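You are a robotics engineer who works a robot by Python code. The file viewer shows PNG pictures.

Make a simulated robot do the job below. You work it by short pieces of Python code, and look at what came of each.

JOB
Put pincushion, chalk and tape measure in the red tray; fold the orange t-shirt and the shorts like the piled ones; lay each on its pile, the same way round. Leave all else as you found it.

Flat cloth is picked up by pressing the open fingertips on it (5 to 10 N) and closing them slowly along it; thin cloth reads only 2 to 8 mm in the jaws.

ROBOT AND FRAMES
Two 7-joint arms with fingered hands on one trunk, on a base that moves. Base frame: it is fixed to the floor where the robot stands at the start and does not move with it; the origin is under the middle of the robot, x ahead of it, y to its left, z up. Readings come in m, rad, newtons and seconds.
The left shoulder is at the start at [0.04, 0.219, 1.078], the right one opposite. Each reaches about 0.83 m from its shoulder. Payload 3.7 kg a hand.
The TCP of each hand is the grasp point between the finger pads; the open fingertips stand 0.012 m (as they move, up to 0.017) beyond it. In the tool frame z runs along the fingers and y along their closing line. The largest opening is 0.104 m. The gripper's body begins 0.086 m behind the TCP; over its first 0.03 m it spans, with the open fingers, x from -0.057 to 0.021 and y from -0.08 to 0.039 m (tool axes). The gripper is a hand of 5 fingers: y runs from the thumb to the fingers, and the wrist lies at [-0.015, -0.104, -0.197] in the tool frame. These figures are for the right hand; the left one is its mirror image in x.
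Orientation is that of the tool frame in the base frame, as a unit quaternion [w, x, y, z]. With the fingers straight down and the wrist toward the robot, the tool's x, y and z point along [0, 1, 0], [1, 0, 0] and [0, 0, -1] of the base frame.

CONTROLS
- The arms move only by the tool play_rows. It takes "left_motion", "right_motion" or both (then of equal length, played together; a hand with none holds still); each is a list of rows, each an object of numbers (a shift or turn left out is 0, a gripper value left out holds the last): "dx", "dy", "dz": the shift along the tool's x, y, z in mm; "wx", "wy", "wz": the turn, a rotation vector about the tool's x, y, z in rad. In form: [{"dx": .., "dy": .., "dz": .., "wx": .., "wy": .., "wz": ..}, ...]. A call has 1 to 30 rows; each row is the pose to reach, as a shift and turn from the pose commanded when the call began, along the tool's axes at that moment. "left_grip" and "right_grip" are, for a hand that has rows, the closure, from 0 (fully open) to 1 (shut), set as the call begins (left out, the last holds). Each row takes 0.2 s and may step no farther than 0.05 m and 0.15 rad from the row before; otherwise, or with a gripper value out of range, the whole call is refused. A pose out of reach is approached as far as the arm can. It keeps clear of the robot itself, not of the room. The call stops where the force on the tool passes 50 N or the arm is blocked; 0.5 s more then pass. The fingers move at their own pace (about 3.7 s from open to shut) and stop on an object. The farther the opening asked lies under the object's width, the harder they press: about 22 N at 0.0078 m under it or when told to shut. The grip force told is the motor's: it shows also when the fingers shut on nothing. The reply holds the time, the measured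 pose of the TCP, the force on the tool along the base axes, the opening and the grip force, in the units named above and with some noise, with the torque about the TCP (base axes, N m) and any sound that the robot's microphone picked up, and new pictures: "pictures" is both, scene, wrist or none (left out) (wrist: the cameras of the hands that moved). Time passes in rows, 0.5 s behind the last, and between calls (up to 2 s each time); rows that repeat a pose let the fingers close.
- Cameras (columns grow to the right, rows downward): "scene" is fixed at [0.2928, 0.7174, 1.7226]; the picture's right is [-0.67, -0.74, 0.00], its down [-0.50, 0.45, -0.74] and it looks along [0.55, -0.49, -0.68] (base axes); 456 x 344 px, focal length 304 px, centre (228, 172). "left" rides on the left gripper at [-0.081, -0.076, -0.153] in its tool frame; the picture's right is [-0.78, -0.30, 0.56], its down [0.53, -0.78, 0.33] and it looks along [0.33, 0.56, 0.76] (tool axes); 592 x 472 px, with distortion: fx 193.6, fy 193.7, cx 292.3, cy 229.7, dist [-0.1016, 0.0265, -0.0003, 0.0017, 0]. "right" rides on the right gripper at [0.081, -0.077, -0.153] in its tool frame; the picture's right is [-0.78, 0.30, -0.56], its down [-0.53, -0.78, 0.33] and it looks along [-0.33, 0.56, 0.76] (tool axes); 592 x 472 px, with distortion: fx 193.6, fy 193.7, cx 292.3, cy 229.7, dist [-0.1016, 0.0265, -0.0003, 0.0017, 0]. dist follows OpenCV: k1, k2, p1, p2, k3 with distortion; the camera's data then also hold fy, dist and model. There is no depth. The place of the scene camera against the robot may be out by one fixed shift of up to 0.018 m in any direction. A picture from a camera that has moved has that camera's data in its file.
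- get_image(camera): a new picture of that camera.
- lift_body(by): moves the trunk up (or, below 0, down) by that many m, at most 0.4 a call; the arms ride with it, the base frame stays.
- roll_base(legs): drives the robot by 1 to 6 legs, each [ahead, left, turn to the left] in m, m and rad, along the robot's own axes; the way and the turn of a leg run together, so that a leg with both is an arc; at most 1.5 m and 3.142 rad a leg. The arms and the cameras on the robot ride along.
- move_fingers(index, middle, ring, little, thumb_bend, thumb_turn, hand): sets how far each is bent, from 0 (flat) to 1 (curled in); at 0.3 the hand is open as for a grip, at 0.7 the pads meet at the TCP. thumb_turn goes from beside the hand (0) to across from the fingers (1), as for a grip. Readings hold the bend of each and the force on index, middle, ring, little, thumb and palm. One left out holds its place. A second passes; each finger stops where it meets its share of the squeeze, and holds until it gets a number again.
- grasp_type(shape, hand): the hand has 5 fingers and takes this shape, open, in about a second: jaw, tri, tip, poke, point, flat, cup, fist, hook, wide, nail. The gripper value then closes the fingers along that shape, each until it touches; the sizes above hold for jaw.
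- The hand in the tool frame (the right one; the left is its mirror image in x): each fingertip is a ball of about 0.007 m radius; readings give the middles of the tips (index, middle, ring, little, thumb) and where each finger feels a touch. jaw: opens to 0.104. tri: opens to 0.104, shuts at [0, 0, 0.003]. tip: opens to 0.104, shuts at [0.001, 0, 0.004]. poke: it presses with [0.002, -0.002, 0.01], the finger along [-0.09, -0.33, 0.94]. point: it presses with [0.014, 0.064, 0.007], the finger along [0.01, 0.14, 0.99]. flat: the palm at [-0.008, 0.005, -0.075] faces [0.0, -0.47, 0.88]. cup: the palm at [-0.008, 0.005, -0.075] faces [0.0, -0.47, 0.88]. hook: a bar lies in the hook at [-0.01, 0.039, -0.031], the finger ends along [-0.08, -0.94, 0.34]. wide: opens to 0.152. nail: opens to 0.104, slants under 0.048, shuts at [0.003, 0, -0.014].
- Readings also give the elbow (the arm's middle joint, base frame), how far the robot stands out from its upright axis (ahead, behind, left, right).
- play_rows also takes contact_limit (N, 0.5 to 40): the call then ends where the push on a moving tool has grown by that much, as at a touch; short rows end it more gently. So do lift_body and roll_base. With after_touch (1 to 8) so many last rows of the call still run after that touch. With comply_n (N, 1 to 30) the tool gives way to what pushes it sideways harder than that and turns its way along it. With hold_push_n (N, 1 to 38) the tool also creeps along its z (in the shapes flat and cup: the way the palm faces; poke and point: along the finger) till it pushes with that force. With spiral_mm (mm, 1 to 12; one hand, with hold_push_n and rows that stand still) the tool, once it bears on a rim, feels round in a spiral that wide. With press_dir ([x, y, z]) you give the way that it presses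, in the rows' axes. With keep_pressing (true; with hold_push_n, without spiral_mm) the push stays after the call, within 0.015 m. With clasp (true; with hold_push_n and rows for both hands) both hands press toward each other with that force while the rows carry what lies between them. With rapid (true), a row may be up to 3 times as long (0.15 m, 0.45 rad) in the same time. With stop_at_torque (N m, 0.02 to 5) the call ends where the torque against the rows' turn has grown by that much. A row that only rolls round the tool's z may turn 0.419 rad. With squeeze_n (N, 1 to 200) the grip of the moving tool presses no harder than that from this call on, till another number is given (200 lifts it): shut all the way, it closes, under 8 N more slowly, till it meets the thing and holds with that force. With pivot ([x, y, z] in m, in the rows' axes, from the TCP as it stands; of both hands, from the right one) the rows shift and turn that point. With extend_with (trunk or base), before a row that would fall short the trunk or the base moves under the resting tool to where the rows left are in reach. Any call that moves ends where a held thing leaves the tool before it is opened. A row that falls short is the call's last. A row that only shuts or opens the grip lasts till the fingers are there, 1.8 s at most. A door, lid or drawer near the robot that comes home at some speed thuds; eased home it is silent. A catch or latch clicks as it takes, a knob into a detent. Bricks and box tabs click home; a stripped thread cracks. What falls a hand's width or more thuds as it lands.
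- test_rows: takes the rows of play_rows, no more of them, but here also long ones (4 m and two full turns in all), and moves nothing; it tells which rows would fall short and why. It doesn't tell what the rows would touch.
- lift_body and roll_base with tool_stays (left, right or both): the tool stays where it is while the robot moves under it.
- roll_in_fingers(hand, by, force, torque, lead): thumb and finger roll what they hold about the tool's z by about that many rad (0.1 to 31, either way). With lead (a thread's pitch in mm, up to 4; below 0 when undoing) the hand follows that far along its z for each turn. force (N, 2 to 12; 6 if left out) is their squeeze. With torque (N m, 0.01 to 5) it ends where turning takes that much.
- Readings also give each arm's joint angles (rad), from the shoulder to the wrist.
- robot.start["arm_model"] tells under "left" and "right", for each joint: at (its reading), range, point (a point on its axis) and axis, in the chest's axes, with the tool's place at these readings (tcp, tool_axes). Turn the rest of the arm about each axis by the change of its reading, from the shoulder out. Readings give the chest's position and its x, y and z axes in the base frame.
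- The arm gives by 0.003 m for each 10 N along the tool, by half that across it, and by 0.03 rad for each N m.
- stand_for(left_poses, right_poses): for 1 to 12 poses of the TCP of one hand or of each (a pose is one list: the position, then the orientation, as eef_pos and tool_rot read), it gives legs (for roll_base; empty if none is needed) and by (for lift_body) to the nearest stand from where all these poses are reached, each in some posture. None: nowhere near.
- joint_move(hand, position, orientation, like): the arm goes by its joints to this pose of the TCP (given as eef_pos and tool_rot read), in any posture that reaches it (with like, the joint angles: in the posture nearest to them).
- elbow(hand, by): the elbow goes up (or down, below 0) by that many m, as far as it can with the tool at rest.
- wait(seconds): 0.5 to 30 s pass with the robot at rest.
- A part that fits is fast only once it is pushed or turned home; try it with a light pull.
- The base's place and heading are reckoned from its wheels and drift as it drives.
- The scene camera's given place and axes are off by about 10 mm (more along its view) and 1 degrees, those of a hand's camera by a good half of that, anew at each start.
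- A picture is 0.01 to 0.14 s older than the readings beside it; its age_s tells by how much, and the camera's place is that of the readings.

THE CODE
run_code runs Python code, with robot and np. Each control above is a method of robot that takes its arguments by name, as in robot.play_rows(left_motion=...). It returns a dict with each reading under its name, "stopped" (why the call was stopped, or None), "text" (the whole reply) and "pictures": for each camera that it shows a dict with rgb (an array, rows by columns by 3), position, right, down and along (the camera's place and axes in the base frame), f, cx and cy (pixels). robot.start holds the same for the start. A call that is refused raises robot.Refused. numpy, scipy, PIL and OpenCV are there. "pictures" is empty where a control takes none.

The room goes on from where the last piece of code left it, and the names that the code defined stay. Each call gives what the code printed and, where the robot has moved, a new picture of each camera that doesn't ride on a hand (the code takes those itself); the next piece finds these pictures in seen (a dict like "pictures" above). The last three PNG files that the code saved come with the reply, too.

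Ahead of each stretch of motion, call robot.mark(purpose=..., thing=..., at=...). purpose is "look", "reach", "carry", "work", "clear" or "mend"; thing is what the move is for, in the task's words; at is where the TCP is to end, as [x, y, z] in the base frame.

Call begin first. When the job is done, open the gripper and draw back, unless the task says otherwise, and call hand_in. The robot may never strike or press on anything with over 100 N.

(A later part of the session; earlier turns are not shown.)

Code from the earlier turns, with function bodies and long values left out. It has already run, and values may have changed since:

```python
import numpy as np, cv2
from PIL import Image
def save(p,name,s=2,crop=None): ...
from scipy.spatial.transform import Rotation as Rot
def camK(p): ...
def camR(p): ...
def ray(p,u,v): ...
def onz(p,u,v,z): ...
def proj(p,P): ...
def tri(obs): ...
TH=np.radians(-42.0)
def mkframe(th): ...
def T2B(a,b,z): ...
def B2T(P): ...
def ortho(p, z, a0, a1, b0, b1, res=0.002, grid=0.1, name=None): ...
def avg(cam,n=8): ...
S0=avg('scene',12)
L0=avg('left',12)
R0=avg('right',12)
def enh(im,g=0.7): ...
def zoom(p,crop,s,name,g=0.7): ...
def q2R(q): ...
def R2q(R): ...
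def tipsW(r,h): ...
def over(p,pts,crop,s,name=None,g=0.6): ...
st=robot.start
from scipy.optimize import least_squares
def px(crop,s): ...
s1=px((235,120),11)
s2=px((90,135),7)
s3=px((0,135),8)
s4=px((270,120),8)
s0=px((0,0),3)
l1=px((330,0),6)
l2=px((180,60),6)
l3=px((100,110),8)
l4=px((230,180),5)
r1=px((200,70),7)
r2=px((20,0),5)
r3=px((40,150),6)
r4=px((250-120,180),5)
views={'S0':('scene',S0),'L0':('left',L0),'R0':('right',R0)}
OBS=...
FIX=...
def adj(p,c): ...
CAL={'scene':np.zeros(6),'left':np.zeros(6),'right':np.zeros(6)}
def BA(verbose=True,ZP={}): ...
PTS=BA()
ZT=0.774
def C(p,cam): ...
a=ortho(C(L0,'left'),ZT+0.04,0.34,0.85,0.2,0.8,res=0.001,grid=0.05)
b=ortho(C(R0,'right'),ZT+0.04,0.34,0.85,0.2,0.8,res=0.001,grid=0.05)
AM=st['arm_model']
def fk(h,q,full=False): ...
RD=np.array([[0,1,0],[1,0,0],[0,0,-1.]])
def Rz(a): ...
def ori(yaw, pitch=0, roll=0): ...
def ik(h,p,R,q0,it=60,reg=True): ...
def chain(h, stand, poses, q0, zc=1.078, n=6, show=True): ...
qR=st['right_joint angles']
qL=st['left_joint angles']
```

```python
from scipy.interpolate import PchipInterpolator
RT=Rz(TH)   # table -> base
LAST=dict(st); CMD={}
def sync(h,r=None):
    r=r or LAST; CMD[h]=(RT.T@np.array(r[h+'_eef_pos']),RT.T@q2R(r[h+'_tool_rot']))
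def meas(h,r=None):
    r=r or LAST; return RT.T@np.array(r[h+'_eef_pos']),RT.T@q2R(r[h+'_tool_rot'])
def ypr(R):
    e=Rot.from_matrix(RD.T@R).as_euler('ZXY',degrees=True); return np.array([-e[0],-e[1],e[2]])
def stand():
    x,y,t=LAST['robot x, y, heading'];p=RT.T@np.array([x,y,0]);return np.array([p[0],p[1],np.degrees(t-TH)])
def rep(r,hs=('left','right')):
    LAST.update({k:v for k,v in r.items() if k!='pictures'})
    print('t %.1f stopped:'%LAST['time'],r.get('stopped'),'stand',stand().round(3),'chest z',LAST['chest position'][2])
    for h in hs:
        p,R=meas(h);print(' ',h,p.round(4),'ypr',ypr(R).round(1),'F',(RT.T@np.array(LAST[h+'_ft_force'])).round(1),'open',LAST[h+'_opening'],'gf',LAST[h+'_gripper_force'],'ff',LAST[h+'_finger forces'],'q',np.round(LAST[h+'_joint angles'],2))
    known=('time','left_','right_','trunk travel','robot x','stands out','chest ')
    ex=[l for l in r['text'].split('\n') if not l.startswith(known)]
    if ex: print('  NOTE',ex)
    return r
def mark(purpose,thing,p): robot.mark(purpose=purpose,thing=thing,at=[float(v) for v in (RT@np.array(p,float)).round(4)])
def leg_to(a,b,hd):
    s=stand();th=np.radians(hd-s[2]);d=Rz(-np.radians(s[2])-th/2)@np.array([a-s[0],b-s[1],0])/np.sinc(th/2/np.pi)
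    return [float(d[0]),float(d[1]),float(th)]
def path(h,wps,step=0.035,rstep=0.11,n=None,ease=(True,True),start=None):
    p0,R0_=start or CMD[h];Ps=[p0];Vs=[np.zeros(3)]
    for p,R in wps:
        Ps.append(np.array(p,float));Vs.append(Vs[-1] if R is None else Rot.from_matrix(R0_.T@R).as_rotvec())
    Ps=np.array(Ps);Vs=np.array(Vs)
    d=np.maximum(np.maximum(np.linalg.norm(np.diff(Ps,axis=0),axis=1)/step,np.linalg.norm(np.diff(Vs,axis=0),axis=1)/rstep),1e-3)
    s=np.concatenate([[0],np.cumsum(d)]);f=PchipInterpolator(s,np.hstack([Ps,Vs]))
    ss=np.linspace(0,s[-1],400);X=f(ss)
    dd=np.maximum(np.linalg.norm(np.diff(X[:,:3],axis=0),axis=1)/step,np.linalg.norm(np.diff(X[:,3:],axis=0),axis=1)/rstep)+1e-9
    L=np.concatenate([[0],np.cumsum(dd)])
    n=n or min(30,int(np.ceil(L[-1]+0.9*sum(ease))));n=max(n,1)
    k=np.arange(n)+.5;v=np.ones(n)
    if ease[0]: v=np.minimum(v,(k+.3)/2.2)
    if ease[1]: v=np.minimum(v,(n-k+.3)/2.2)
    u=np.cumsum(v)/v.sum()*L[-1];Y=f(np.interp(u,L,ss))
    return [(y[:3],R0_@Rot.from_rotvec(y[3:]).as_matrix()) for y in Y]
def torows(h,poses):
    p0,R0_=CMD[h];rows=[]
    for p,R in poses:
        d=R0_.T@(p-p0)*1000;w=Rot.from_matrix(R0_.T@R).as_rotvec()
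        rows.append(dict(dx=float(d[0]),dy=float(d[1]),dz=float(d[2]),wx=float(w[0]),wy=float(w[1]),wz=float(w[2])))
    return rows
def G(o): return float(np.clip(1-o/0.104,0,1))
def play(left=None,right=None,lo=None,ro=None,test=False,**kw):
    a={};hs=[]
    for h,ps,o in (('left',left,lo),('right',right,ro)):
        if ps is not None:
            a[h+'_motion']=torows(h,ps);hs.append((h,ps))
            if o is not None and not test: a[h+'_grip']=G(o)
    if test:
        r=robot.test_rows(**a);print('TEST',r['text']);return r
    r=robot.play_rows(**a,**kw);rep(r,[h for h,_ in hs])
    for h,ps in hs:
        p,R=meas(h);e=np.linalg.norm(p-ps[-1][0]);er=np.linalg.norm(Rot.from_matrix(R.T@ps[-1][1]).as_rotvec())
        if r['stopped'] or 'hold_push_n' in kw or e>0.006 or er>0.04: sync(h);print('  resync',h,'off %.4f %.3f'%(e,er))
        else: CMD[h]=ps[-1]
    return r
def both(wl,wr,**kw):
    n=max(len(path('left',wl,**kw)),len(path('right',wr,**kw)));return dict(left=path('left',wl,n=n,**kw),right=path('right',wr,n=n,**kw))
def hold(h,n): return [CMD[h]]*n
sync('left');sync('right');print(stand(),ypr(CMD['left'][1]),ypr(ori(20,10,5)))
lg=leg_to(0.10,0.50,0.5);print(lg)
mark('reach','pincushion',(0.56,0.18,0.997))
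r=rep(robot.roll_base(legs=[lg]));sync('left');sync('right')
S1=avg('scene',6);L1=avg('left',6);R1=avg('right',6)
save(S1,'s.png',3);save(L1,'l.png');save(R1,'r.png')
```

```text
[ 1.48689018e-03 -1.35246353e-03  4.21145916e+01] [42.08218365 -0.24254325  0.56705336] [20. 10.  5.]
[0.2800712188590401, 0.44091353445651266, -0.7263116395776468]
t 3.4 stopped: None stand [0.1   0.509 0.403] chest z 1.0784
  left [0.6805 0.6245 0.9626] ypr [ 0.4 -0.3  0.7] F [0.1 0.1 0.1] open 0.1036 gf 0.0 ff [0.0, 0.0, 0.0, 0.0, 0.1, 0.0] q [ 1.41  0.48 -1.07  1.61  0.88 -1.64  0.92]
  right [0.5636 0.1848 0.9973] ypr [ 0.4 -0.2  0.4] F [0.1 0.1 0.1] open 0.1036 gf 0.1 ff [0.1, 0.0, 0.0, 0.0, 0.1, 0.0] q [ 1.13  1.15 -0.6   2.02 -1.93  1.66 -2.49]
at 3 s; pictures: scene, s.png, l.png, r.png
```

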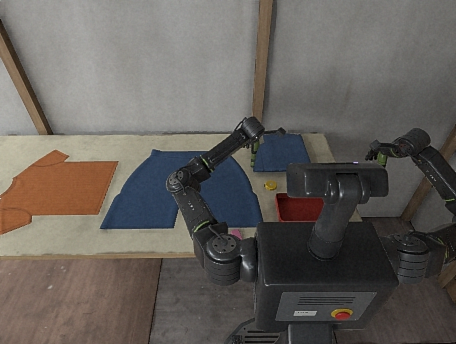

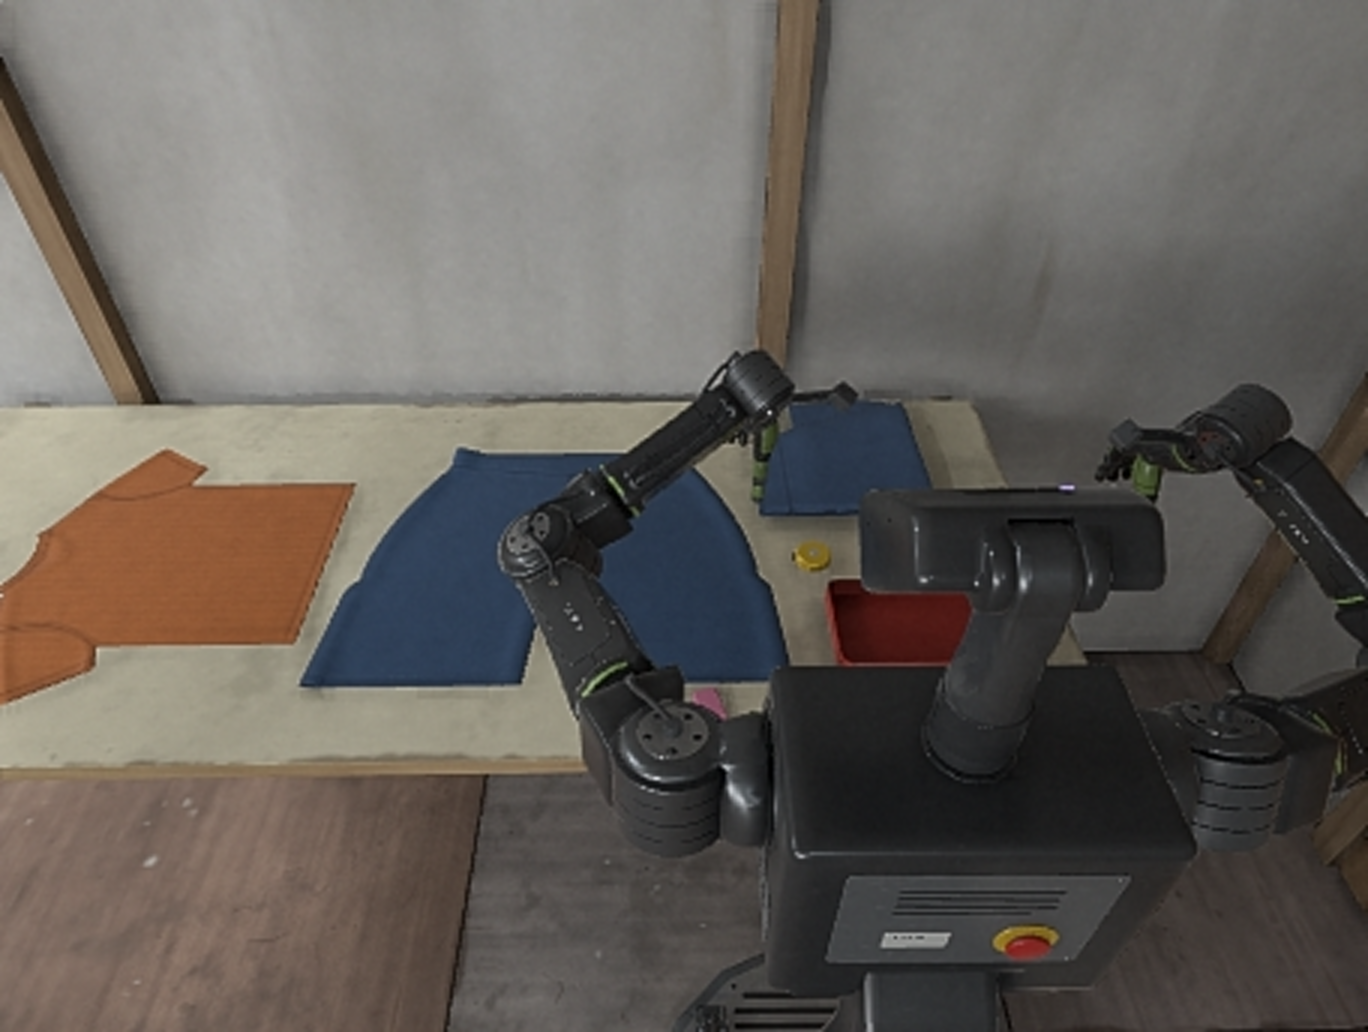

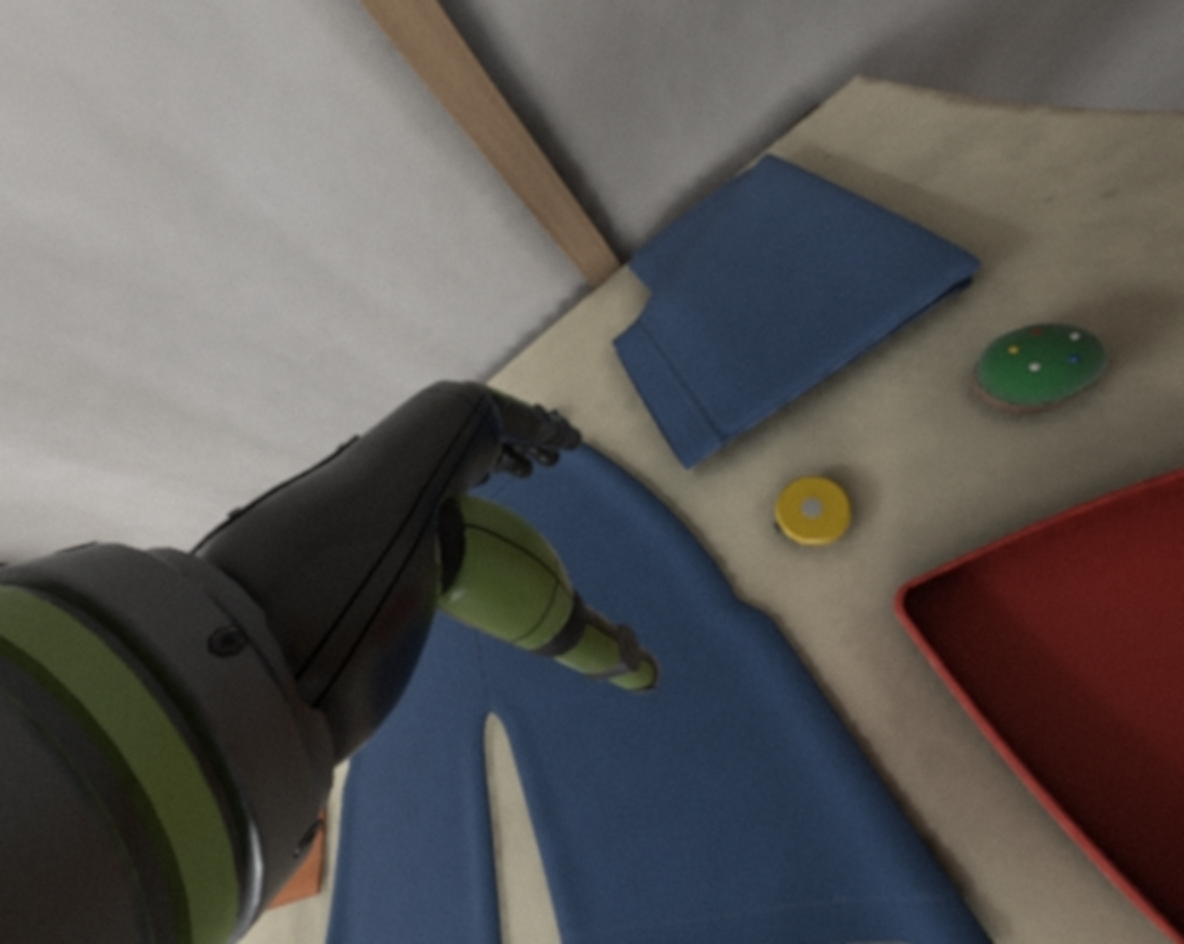

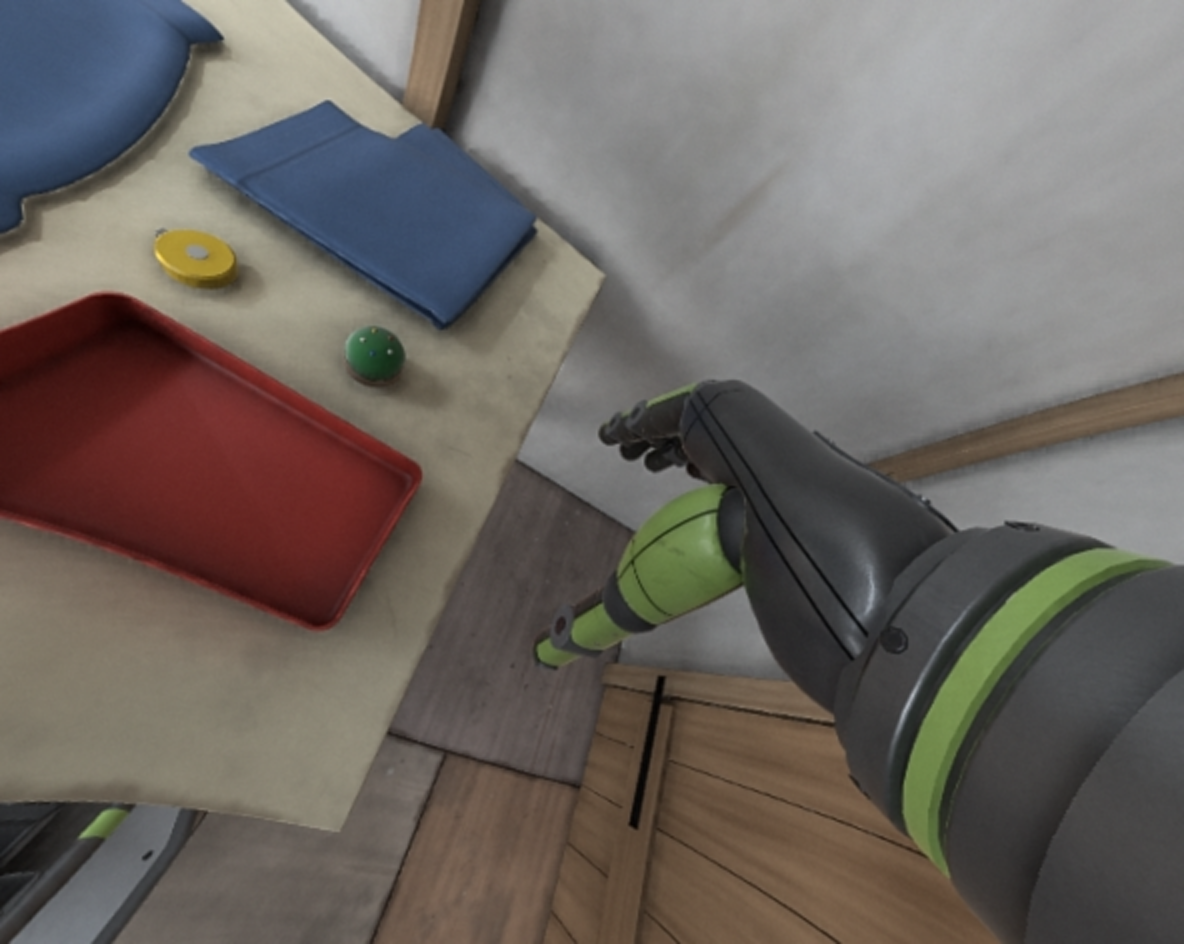

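```python
zoom(L1,(290,20,570,290),4,'l.png',0.8)
zoom(R1,(60,0,320,210),5,'r.png',0.8)
over(C(S1,'scene'),np.vstack([tipsW(LAST,'left'),tipsW(LAST,'right')]),(230,110,400,200),8,'s.png');
st1=dict(LAST)
```

```text
at 3 s; pictures: l.png, r.png, s.png
```

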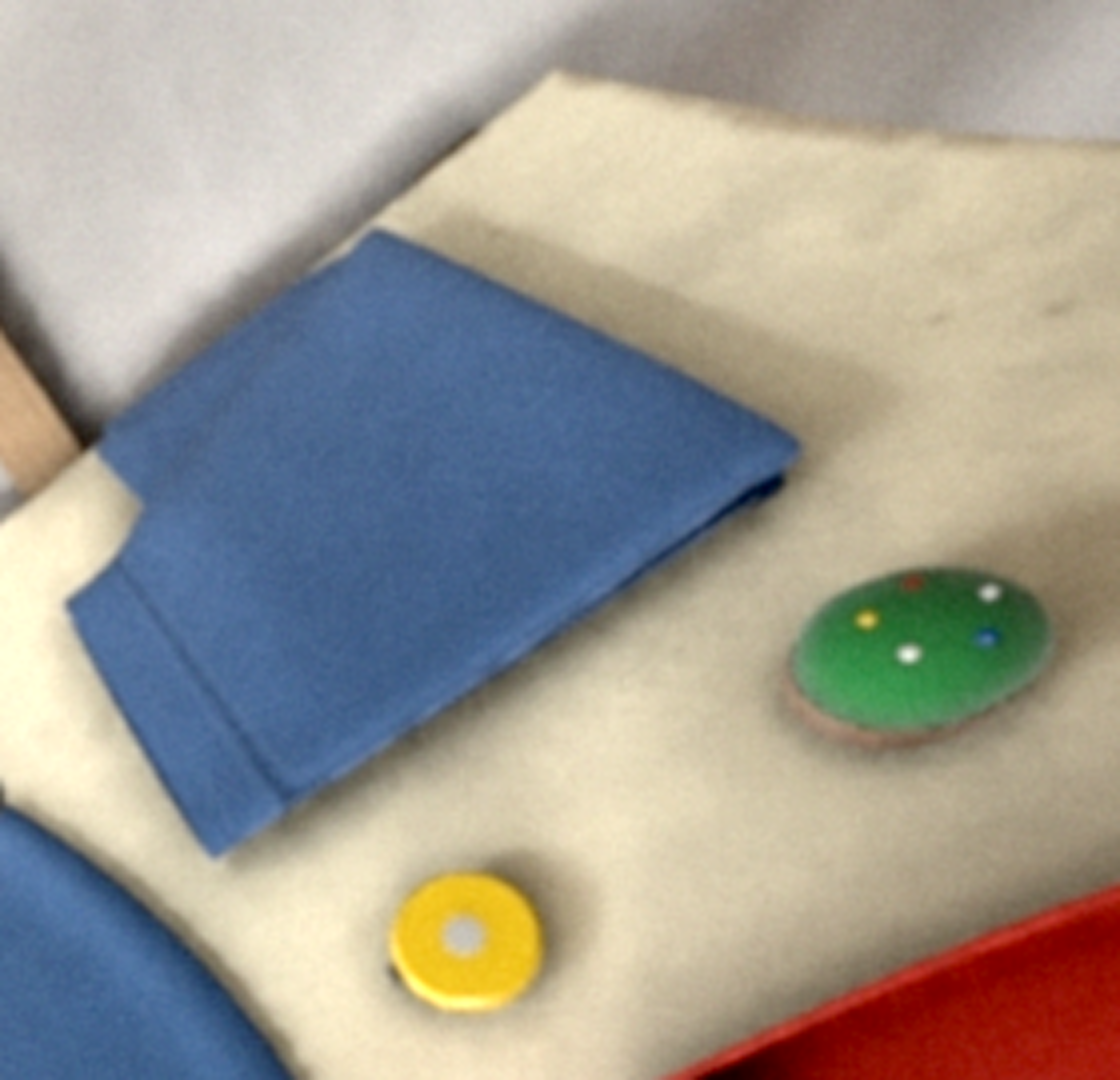

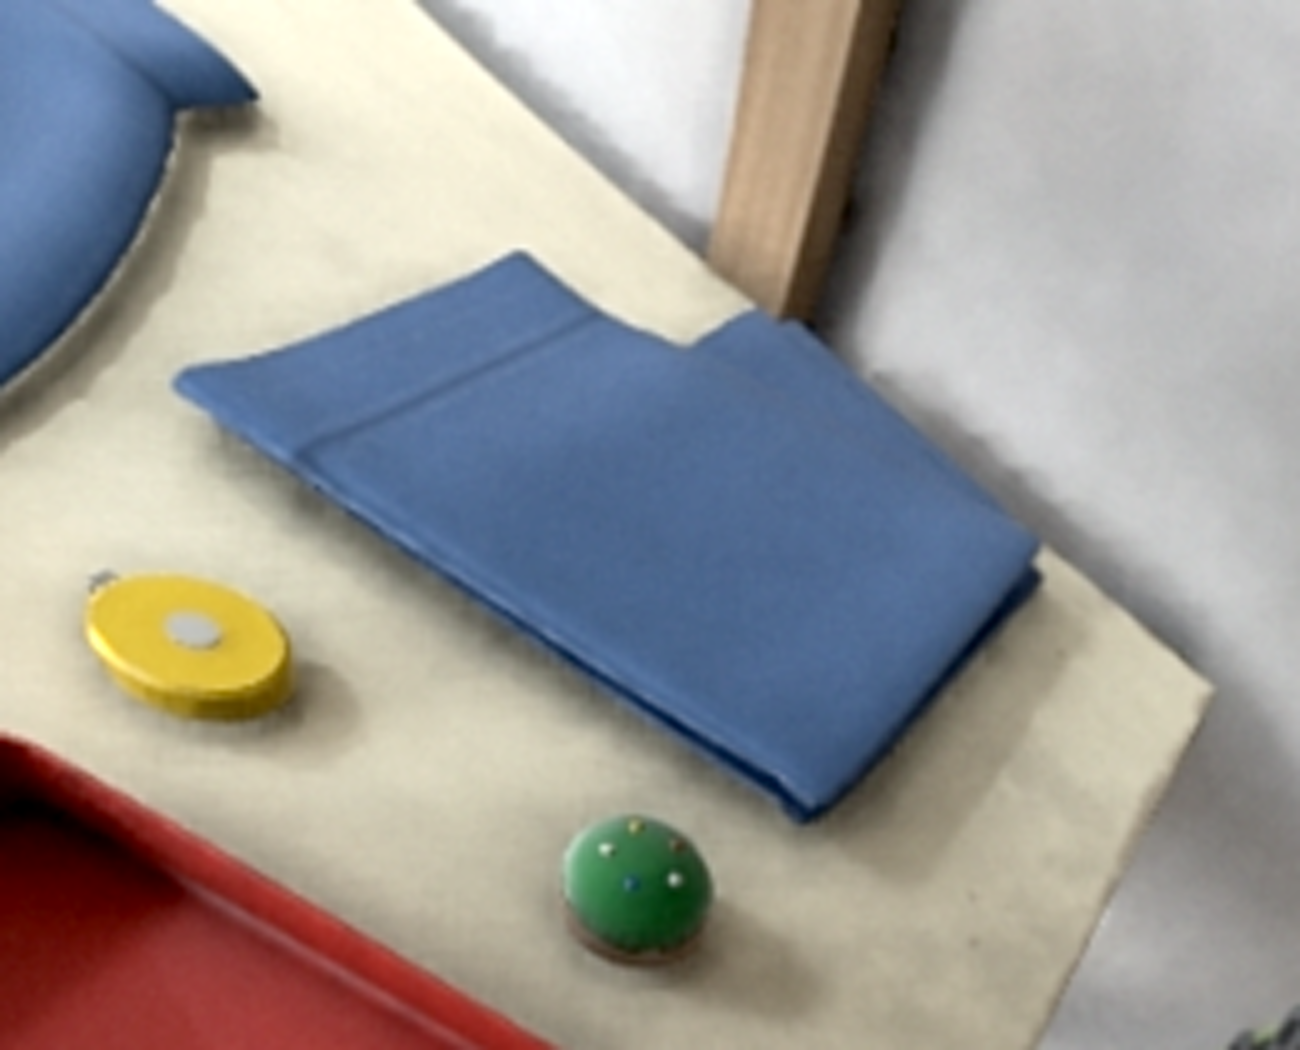

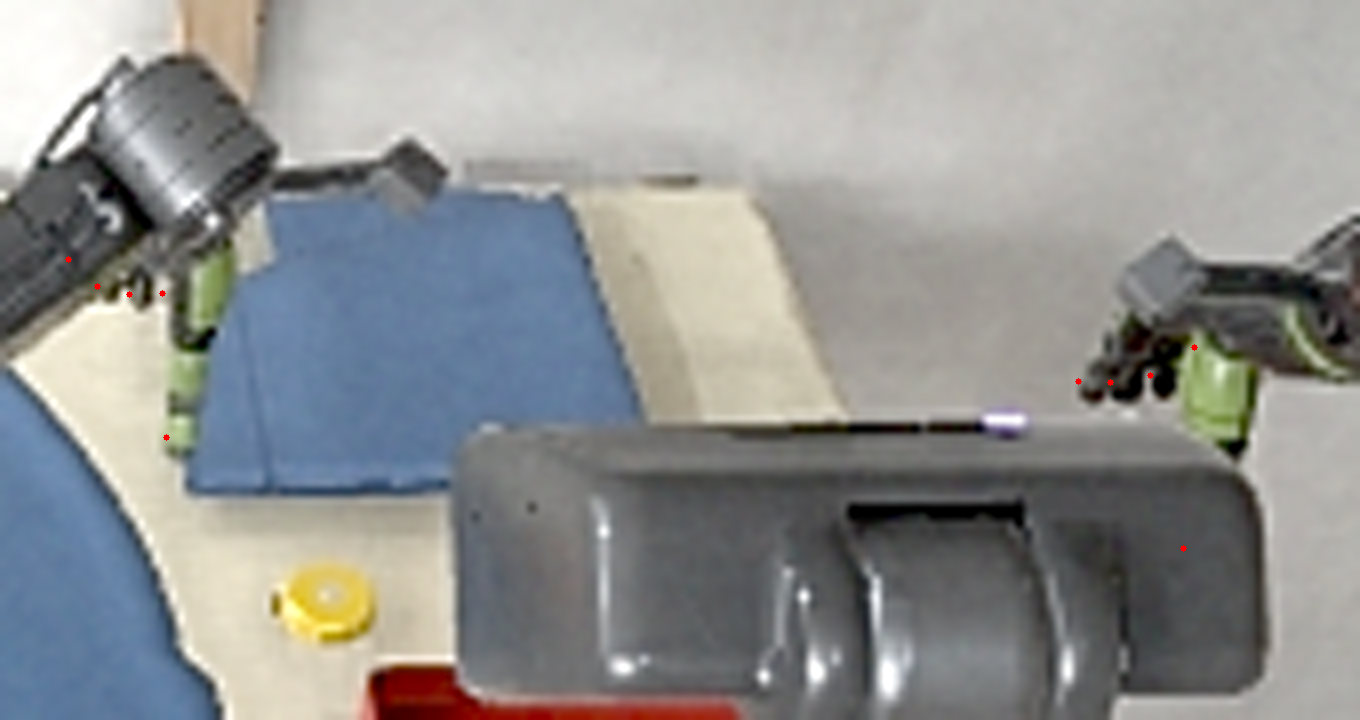

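```python
views={'S0':('scene',S0,0),'L0':('left',L0,0),'R0':('right',R0,0),'L1':('left',L1,1),'R1':('right',R1,1)}
EPO={0:np.array([0,0,0.]),1:np.array(list(st1['robot x, y, heading'][:2])+[0])}
DR={0:np.zeros(3),1:np.zeros(3)}
a=px((290,20),4);b=px((60,0),5);c=px((230,110),8);h2=px((0,0),2)
def addo(n,*o): OBS.setdefault(n,[]).extend(o)
addo('tape',('L1',a(464,935)),('R1',b(193,630)))
addo('p_nl',('L1',a(217,858)),('R1',b(173,384)))
addo('p_wf',('L1',a(66,603)),('R1',b(521,251)))
addo('p_notch',('L1',a(141,505)),('R1',b(688,347)))
addo('p_fr',('L1',a(378,229)),('R1',b(1041,543)))
addo('pinblue',('L1',a(987,637)),('R1',b(632,883)))
addo('pinw',('L1',a(989,593)),('R1',b(675,880)))
addo('pinw2',('L1',a(908,654)),('R1',b(606,849)),('L0',l1(754,603)))
addo('piny',('L1',a(866,620)),('R1',b(637,826)),('L0',l1(767,558)))
addo('pinr',('L1',a(912,582)),('R1',b(678,845)),('L0',l1(843,533)))
addo('waistR',('R1',b(260,97)))
addo('tcornerF',('L1',a(556,70)),('R1',b(1216,688)),('S0',s1(978,150)))
addo('tcorner',('R1',h2(339,830)))
addo('notchR',('L1',h2(738,600)),('R1',h2(22,200)))
FIX=[f+(0,) for f in FIX]+[('S0',tipsW(st1,'left')[4],c(180,445),0.7,1),('S0',tipsW(st1,'right')[0],c(1091,389),0.7,1),('S0',tipsW(st1,'right')[1],c(1126,390),0.7,1)]
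def drift(e,d):  # told -> world
    R=Rz(d[2]);return R,EPO[e]-R@EPO[e]+np.array([d[0],d[1],0])
def mv(p,R,t):
    q=dict(p);q['position']=R@np.array(p['position'])+t
    for k in('right','down','along'):q[k]=R@np.array(p[k])
    return q
ZP={};VN={}
def BA(verbose=True):
    global PTS
    names=list(OBS);eps=[e for e in EPO if e];hv=[k for k in views if k[0]!='S']
    def cams(x):
        c={'scene':x[:6],'left':x[6:12],'right':x[12:18]};D={0:np.zeros(3)}
        for i,e in enumerate(eps):D[e]=x[18+3*i:21+3*i]
        o=18+3*len(eps);N={k:x[o+6*i:o+6+6*i] for i,k in enumerate(hv)}
        return c,D,N,{k:(adj(p,c[n]) if n=='scene' else mv(adj(p,c[n]+N[k]),*drift(e,D[e]))) for k,(n,p,e) in views.items()}
    xa=np.concatenate([CAL['scene'],CAL['left'],CAL['right']]+[DR.get(e,np.zeros(3)) for e in eps]+[np.zeros(6*len(hv))]);m=len(xa)
    V=cams(xa)[3];X0=[tri([(V[v],)+tuple(uv) for v,uv in OBS[n]])[0] for n in names]
    def f(x,det=False):
        c,Dr,N,V=cams(x)
        res=[x[:3]/np.array([.01,.01,.015]),x[3:6]/.014,x[6:9]/.004,x[9:12]/.009,x[12:15]/.004,x[15:18]/.009]+[Dr[e]/np.array([.02,.02,.02]) for e in eps]+[N[k]/np.array([.002]*3+[.003]*3) for k in hv];D={}
        for i,n in enumerate(names):
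            X=x[m+3*i:m+3+3*i]
            for v,uv in OBS[n]:
                e=proj(V[v],X)[0]-uv; res.append(e/(0.5 if v[0]=='S' else 0.7)); D[n,v]=e.round(1)
            if n in ZP: res.append([(X[2]-ZP[n][0])/ZP[n][1]])
        for j,(v,X,uv,sg,ep) in enumerate(FIX):
            if v[0]=='S': R,t=drift(ep,Dr[ep]);e=proj(V[v],R@X+t)[0]-uv
            else: e=proj(adj(views[v][1],c[views[v][0]]),X)[0]-uv
            res.append(e/sg); D['fix%d'%j,v]=e.round(1)
        return D if det else np.concatenate(res)
    o=least_squares(f,np.concatenate([xa]+X0),loss='soft_l1',f_scale=2,x_scale=0.01,max_nfev=25); x=o.x
    c,Dr,N,V=cams(x);CAL.update(c);DR.update(Dr);VN.update(V)
    PTS={n:x[m+3*i:m+3+3*i] for i,n in enumerate(names)}
    if verbose:
        print({k:v.round(4) for k,v in CAL.items()},{k:v.round(4) for k,v in DR.items()},o.cost)
        D=f(x,True)
        for n in names: print(n,B2T(PTS[n]).round(4),' '.join('%s:%.1f'%(k[1],np.hypot(*D[k])) for k in D if k[0]==n))
        print([(k[1],D[k].tolist()) for k in D if k[0].startswith('fix')])
BA()
EP=1
def told(P):  # world (table axes) -> told (table axes)
    R,t=drift(EP,DR[EP]);return RT.T@(R.T@(RT@np.array(P,float)-t))
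def world(P):
    R,t=drift(EP,DR[EP]);return RT.T@(R@(RT@np.array(P,float))+t)
print(told(B2T(np.mean([PTS[k] for k in PTS if k.startswith('pin')],0))),told(B2T(PTS['tape'])))
```

```text
{'scene': array([ 0.0066, -0.0057, -0.0144, -0.003 , -0.0089, -0.0044]), 'left': array([-0.0051,  0.0011,  0.0067, -0.0103, -0.0085,  0.0108]), 'right': array([ 0.0002,  0.0002, -0.0017,  0.0089,  0.0015, -0.0033])} {0: array([0., 0., 0.]), 1: array([-0.0033,  0.    , -0.0071])} 24.088602314854725
tape [0.688  0.5206 0.7899] S0:0.2 L0:0.2 R0:0.1 L1:0.1 R1:0.1
p_nl [0.7675 0.5883 0.7964] S0:1.4 L0:0.8 R0:0.4 L1:0.6 R1:0.3
p_wf [0.9564 0.591  0.7991] S0:0.0 L0:0.3 R0:0.4 L1:0.4 R1:0.4
p_notch [0.9894 0.5225 0.7939] S0:0.7 L0:0.6 R0:0.4 L1:0.7 R1:0.2
p_hf [1.0579 0.5229 0.7954] S0:1.0 L0:0.3 R0:0.5
p_fr [1.0526 0.3251 0.7981] S0:0.1 R0:0.3 L1:0.1 R1:0.4
pinblue [0.6866 0.3521 0.8122] L0:0.1 R0:0.2 L1:0.0 R1:0.1
pinw [0.6981 0.3417 0.8123] L0:0.1 R0:0.1 S0:0.6 L1:0.2 R1:0.1
hemR [0.465  0.5728 0.7785] S0:0.0 L0:0.2 R0:0.3
waistR [0.9436 0.6964 0.7798] S0:0.3 L0:0.8 R0:0.3 R1:0.3
waistL [0.944  1.0929 0.7855] S0:0.2 L0:0.2 R0:0.1
notchR [0.6543 0.6051 0.7758] S0:0.3 L0:1.0 R0:0.2 L1:0.4 R1:0.3
hemL [0.4602 1.2121 0.7775] S0:0.0 L0:0.1
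sh_hemfar [0.8638 1.2432 0.7764] S0:0.2 L0:0.3
sh_pitfar [0.8705 1.5129 0.7706] S0:0.2 L0:0.4
sh_slfar [0.9589 1.5864 0.7763] S0:0.1 L0:0.3
sh_pitnear [0.5259 1.5054 0.7787] S0:0.1 L0:0.1
tcorner [0.3563 0.1756 0.7741] S0:0.2 R0:0.1 R1:0.1
pinw2 [0.6928 0.3666 0.8122] L1:0.0 R1:0.1 L0:0.0
piny [0.7088 0.3648 0.812 ] L1:0.2 R1:0.1 L0:0.1
pinr [0.7121 0.3491 0.8119] L1:0.1 R1:0.1 L0:0.1
tcornerF [1.1008 0.1835 0.7707] L1:0.1 R1:0.1 S0:0.2
[('S0', [-0.1, 0.1]), ('S0', [-0.1, 0.0]), ('S0', [1.1, 0.0]), ('L0', [-2.2, -1.9]), ('L0', [0.4, 0.8]), ('L0', [-0.3, 0.7]), ('L0', [0.5, 0.5]), ('R0', [-0.9, -1.7]), ('R0', [0.8, 0.1]), ('R0', [-0.6, -0.4]), ('R0', [0.5, 1.0]), ('S0', [0.0, -0.5]), ('S0', [0.4, 0.0]), ('S0', [-0.0, 0.1])]
[0.70321042 0.36134608 0.81211946] [0.69032589 0.52702229 0.78985466]
at 3 s; pictures: none, as the robot has not moved
```

```python
def toChest(p,R):
    o=RT.T@np.array(LAST['chest position']);Rc=Rz(np.radians(stand()[2]));return Rc.T@(np.array(p)-o),Rc.T@R
def fkT(h,q):
    o=RT.T@np.array(LAST['chest position']);Rc=Rz(np.radians(stand()[2]));t,R,P,A=fk(h,q,True);return Rc@t+o,Rc@R,P@Rc.T+o
qR=np.array(LAST['right_joint angles'])
pre=(np.array([0.69,0.345,0.89]),ori(40))
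for seed in ([1.41,0.485,-1.07,1.61,0.88,-1.64,0.92],[1.3,0.7,-0.8,1.3,1.2,-1.4,0.3]):
    q,e,er,P=ik('right',*toChest(*pre),seed);print(q.round(2),e,er,fkT('right',q)[2][3])
    p0=fkT('right',qR)[0]
    for s in np.linspace(0,1,9):
        t,R,P=fkT('right',qR+(q-qR)*s);u=(pre[0]-p0);w=np.clip((t-p0)@u/(u@u),0,1);print(t.round(3),np.linalg.norm(t-p0-w*u).round(3))
chain('right',stand(),[(pre),((0.703,0.361,0.793),ori(45)),((0.54,0.32,0.8),ori(55)),((0.69,0.527,0.79),ori(60)),((0.54,0.39,0.8),ori(60))],q);
```

```text
[ 1.24  0.69 -1.01  1.48  1.28 -1.23 -0.01] 1.374177220612345e-06 4.228574638327787e-06 [0.39027952 0.10298591 1.00464999]
[0.564 0.186 0.998] 0.0
[0.565 0.316 1.032] 0.112
[0.561 0.393 1.125] 0.228
[0.595 0.395 1.225] 0.305
[0.673 0.343 1.269] 0.329
[0.761 0.289 1.222] 0.307
[0.808 0.27  1.104] 0.24
[0.782 0.297 0.974] 0.131
[0.69  0.345 0.89 ] 0.0
[ 1.17  0.65 -0.89  1.48  1.21 -1.3  -0.04] 3.5253998913116614e-06 1.4801870885636573e-05 [0.39109877 0.11241456 0.98630095]
[0.564 0.186 0.998] 0.0
[0.567 0.317 1.035] 0.114
[0.565 0.393 1.132] 0.232
[0.598 0.389 1.235] 0.31
[0.675 0.332 1.279] 0.334
[0.763 0.273 1.229] 0.311
[0.81  0.257 1.108] 0.245
[0.783 0.29  0.974] 0.135
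[0.69  0.345 0.89 ] 0.0
r [0.69  0.345 0.89 ] err 0.000 q [ 1.17  0.64 -0.89  1.47  1.21 -1.3  -0.05] marg 0.71 elbow [0.39 0.11 0.99]
r [0.703 0.361 0.793] err 0.000 q [ 1.04  0.57 -0.93  1.32  1.2  -1.12 -0.24] marg 0.89 elbow [0.39 0.14 0.95]
r [0.54 0.32 0.8 ] err 0.000 q [ 0.78  1.02 -0.86  1.99  1.32 -1.09 -0.17] marg 0.52 elbow [0.28 0.03 0.96]
r [0.69  0.527 0.79 ] err 0.000 q [ 1.11  0.21 -1.02  1.13  1.17 -1.12 -0.32] marg 0.61 elbow [0.43 0.24 0.95]
r [0.54 0.39 0.8 ] err 0.000 q [ 0.84  0.82 -0.92  1.98  1.22 -1.17 -0.1 ] marg 0.53 elbow [0.32 0.07 0.94]
at 3 s; pictures: none, as the robot has not moved
```

```python
pre=(np.array([0.692,0.348,0.885]),ori(42))
q,e,er,P=ik('right',*toChest(*pre),[1.41,0.485,-1.07,1.61,0.88,-1.64,0.92])
mark('reach','pincushion',(0.703,0.361,0.793))
try:
    r=rep(robot.joint_move(hand='right',position=list(map(float,RT@pre[0])),orientation=list(map(float,R2q(RT@pre[1]))),like=list(map(float,q))));sync('right')
    R2=avg('right',6);save(R2,'r.png');L2=avg('left',6);save(L2,'l.png')
except robot.Refused as e: print('refused',e)
```

```text
t 9.0 stopped: None stand [0.1   0.509 0.403] chest z 1.0785
  left [0.6804 0.6246 0.9627] ypr [ 0.4 -0.3  0.7] F [ 0.2 -0.1  0. ] open 0.1036 gf 0.0 ff [0.0, 0.0, 0.0, 0.1, 0.0, 0.0] q [ 1.41  0.48 -1.07  1.61  0.88 -1.64  0.92]
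  right [0.6927 0.348  0.8853] ypr [42.2 -0.  -0.2] F [0.1 0.1 0. ] open 0.1038 gf 0.1 ff [0.1, 0.1, 0.0, 0.0, 0.0, 0.0] q [ 1.23  0.67 -1.01  1.46  1.3  -1.23 -0.07]
at 9 s; pictures: scene, r.png, l.png
```

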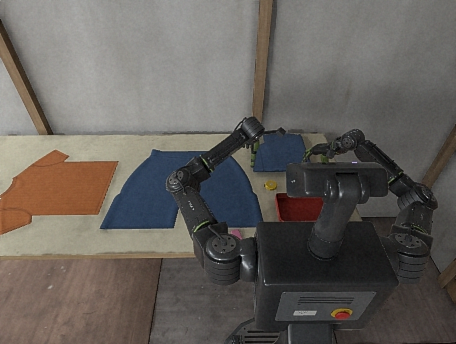

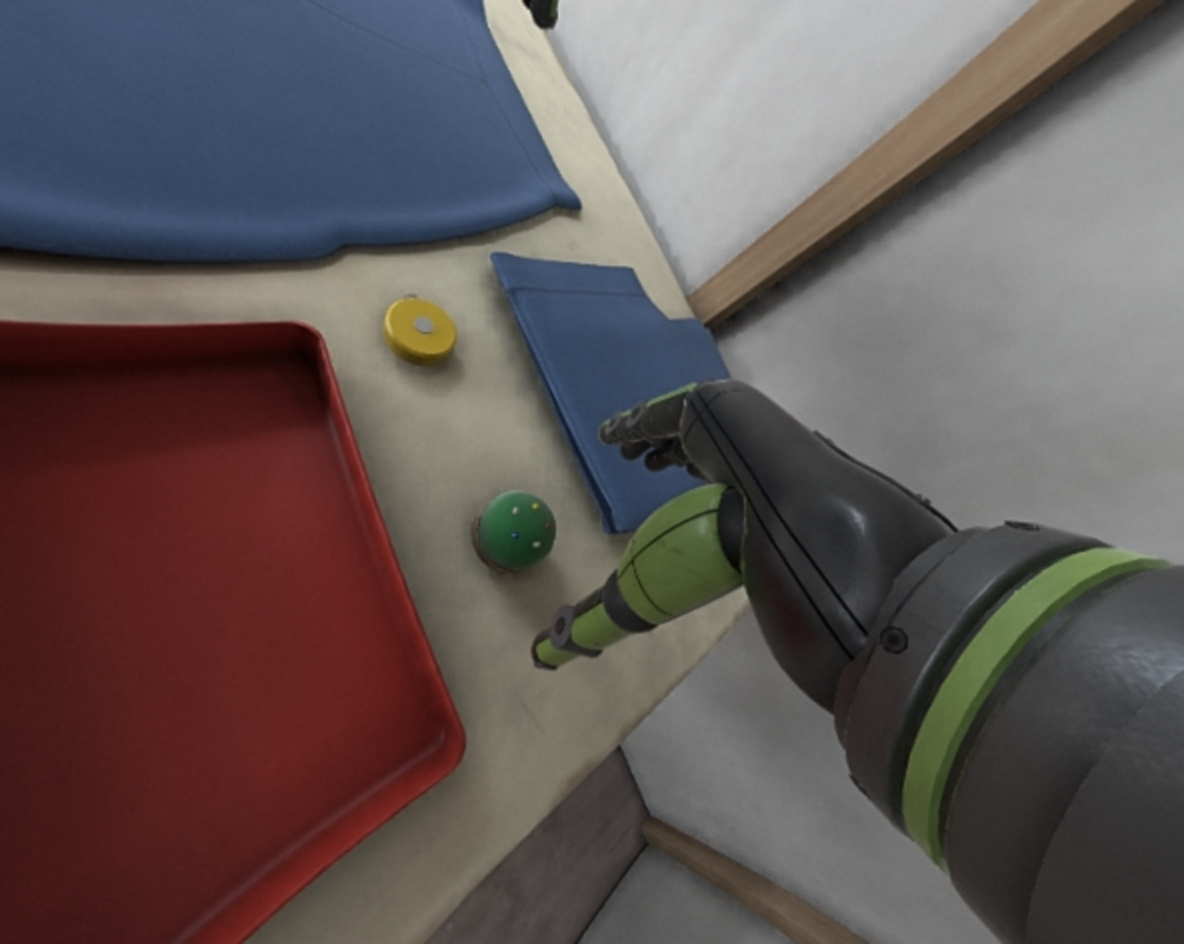

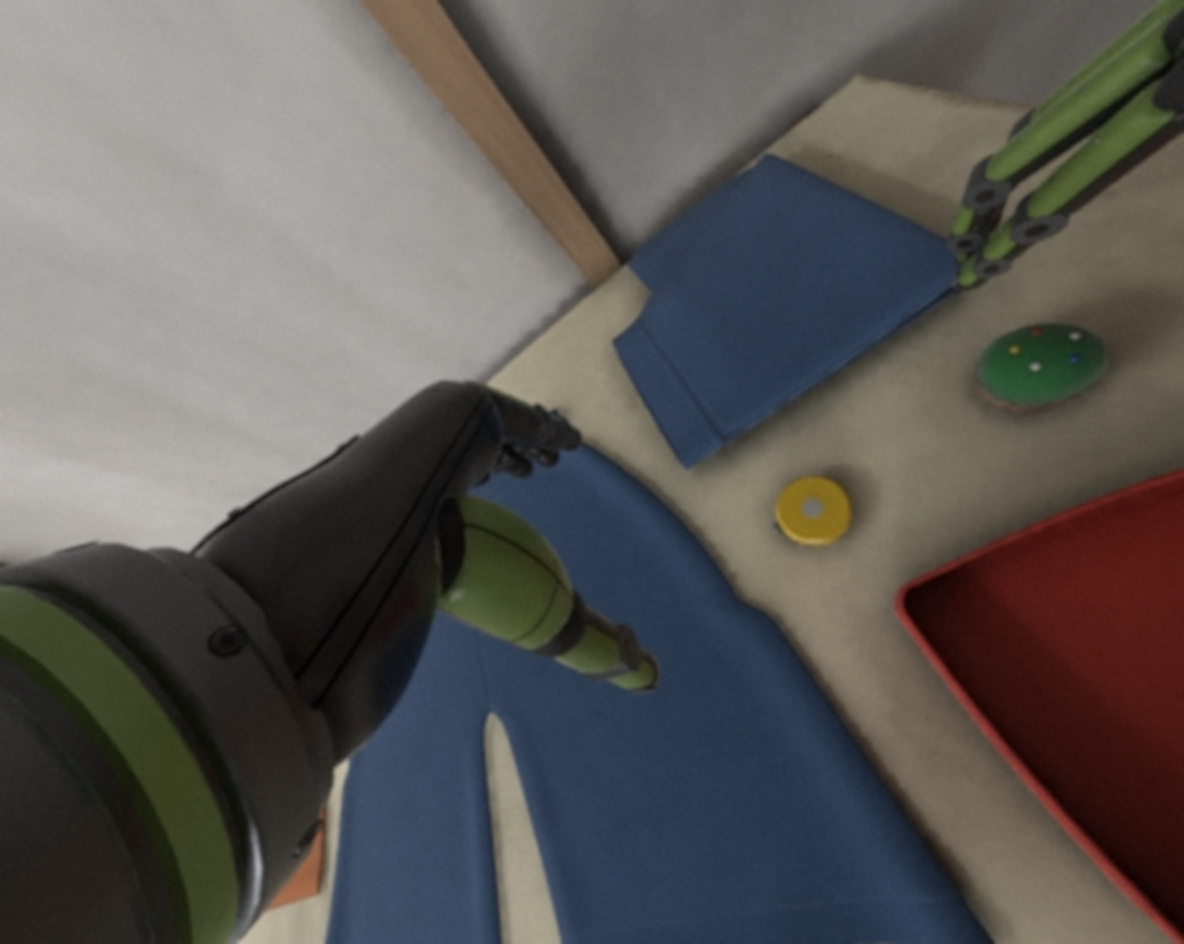

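```python
def tolT(p,cam): return C(p,cam)   # picture in the told frame
def pT(p,cam,u,v,z): return B2T(onz(C(p,cam),u,v,z))
for n,uv in dict(blue=(514,536),w=(537,545),w2=(515,511),y=(535,506),r=(549,526)).items(): print(n,pT(R2,'right',*h2(*uv),0.812).round(4))
print('tape',pT(R2,'right',*h2(424,325),0.79).round(4))
for k in ('pinblue','pinw','pinw2','piny','pinr'): print(k,told(B2T(PTS[k])).round(4))
zoom(R2,(220,110,380,300),6,'r.png')
ortho(C(R2,'right'),ZT+0.015,0.42,0.82,0.2,0.65,res=0.0005,grid=0.05,name='l.png');
```

```text
blue [0.6891 0.3584 0.812 ]
w [0.702  0.3474 0.812 ]
w2 [0.696  0.3731 0.812 ]
y [0.7113 0.3717 0.812 ]
r [0.7157 0.3559 0.812 ]
tape [0.6901 0.5278 0.79  ]
pinblue [0.6902 0.3584 0.8122]
pinw [0.7017 0.3482 0.8123]
pinw2 [0.6963 0.373  0.8122]
piny [0.7123 0.3714 0.812 ]
pinr [0.7157 0.3557 0.8119]
at 9 s; pictures: r.png, l.png
```

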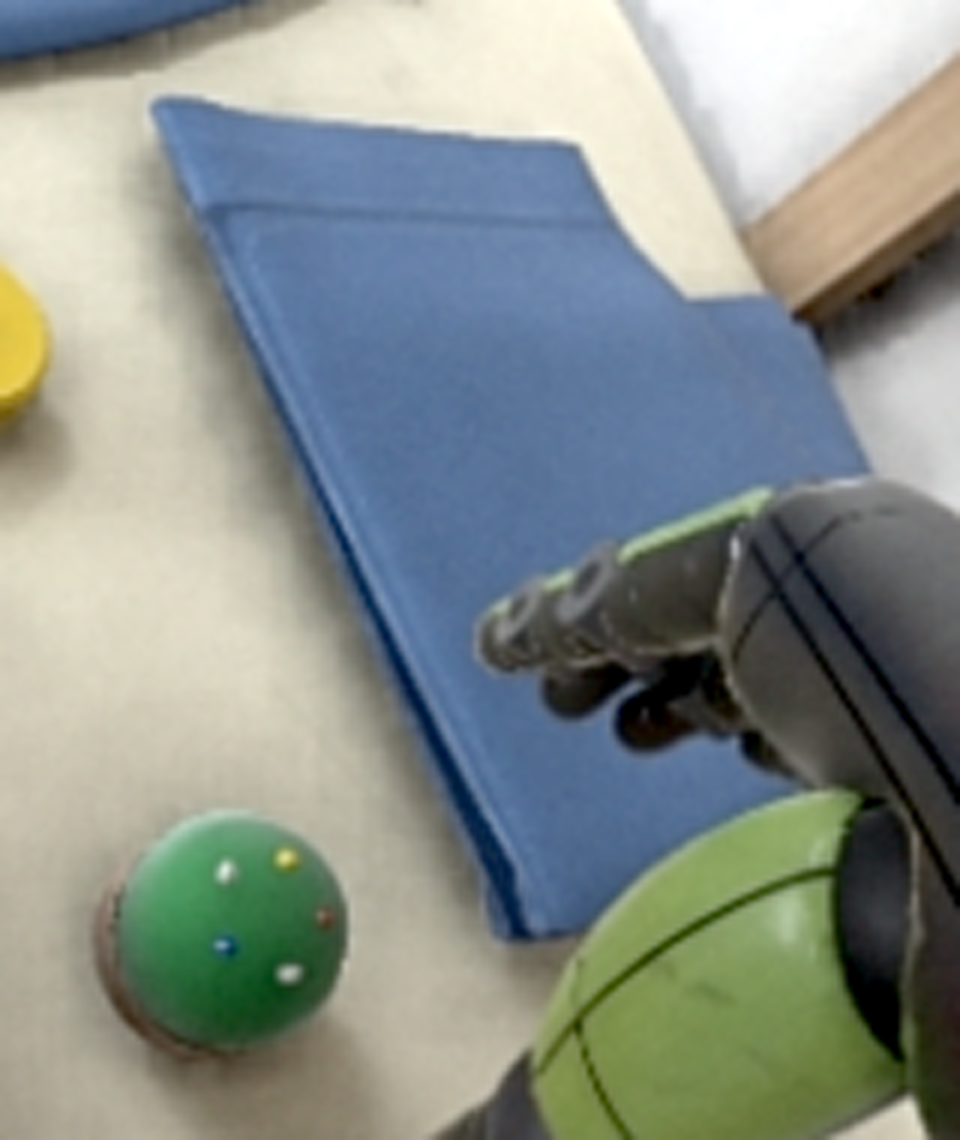

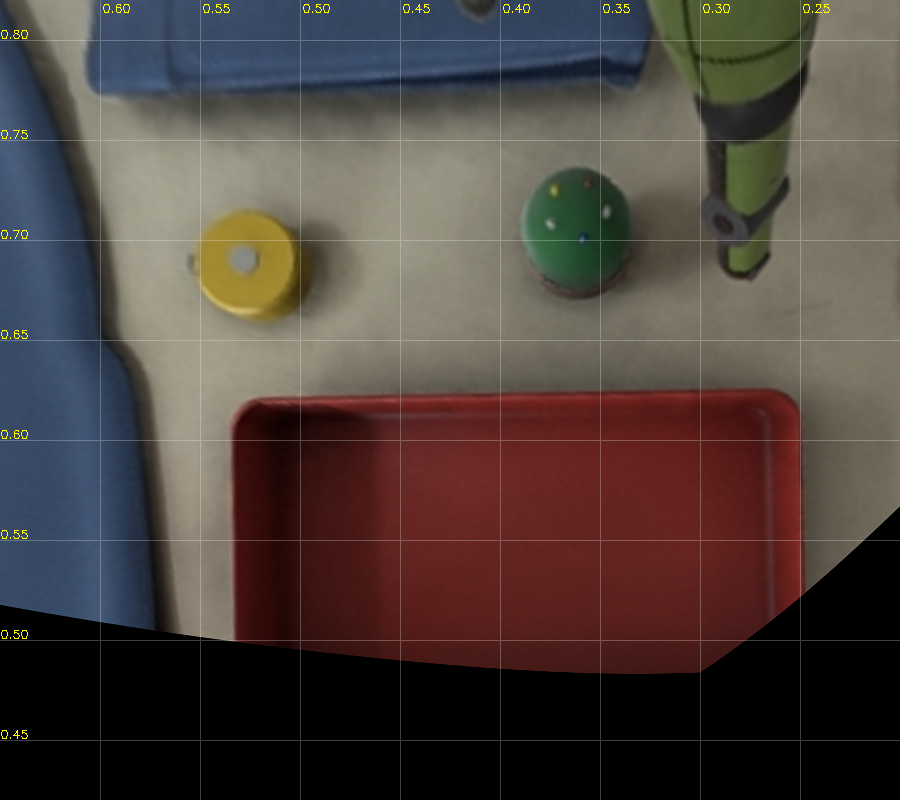

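```python
Rg=ori(48);c=np.array([0.703,0.361,0.795])+0.003*Rg[:,0]
mark('reach','pincushion',c)
r=play(right=path('right',[(c+[0,0,0.04],Rg),(c,Rg)],step=0.022),ro=0.078)
r=play(right=hold('right',2),ro=0.0,squeeze_n=10)
print(LAST['right_fingertips'])
R3=avg('right',2);save(R3,'r.png')
```

```text
t 10.8 stopped: None stand [0.1   0.509 0.403] chest z 1.0785
  right [0.6998 0.3626 0.7939] ypr [47.9 -0.2  0.2] F [ 0.2 -0.1  0.1] open 0.0806 gf 0.0 ff [0.0, 0.0, 0.1, 0.1, 0.0, 0.1] q [ 1.09  0.6  -1.03  1.33  1.29 -1.08 -0.27]
  NOTE ["right joints allow a turn about the tool's z of: [2.618, -1.047]"]
t 13.3 stopped: None stand [0.1   0.509 0.403] chest z 1.0785
  right [0.6999 0.3628 0.7942] ypr [47.9 -0.2  0.2] F [0.1 0.1 0.1] open 0.0438 gf 10.3 ff [6.1, 4.1, 0.1, 0.1, 10.6, 0.0] q [ 1.09  0.6  -1.03  1.33  1.29 -1.08 -0.27]
  NOTE ["right joints allow a turn about the tool's z of: [2.618, -1.047]"]
[[0.0072, 0.0283, 0.0035], [-0.0114, 0.0264, 0.0039], [-0.0272, 0.0207, -0.0003], [-0.0428, 0.022, -0.0128], [0.0007, -0.0348, 0.0028]]
at 13 s; pictures: scene, r.png
```

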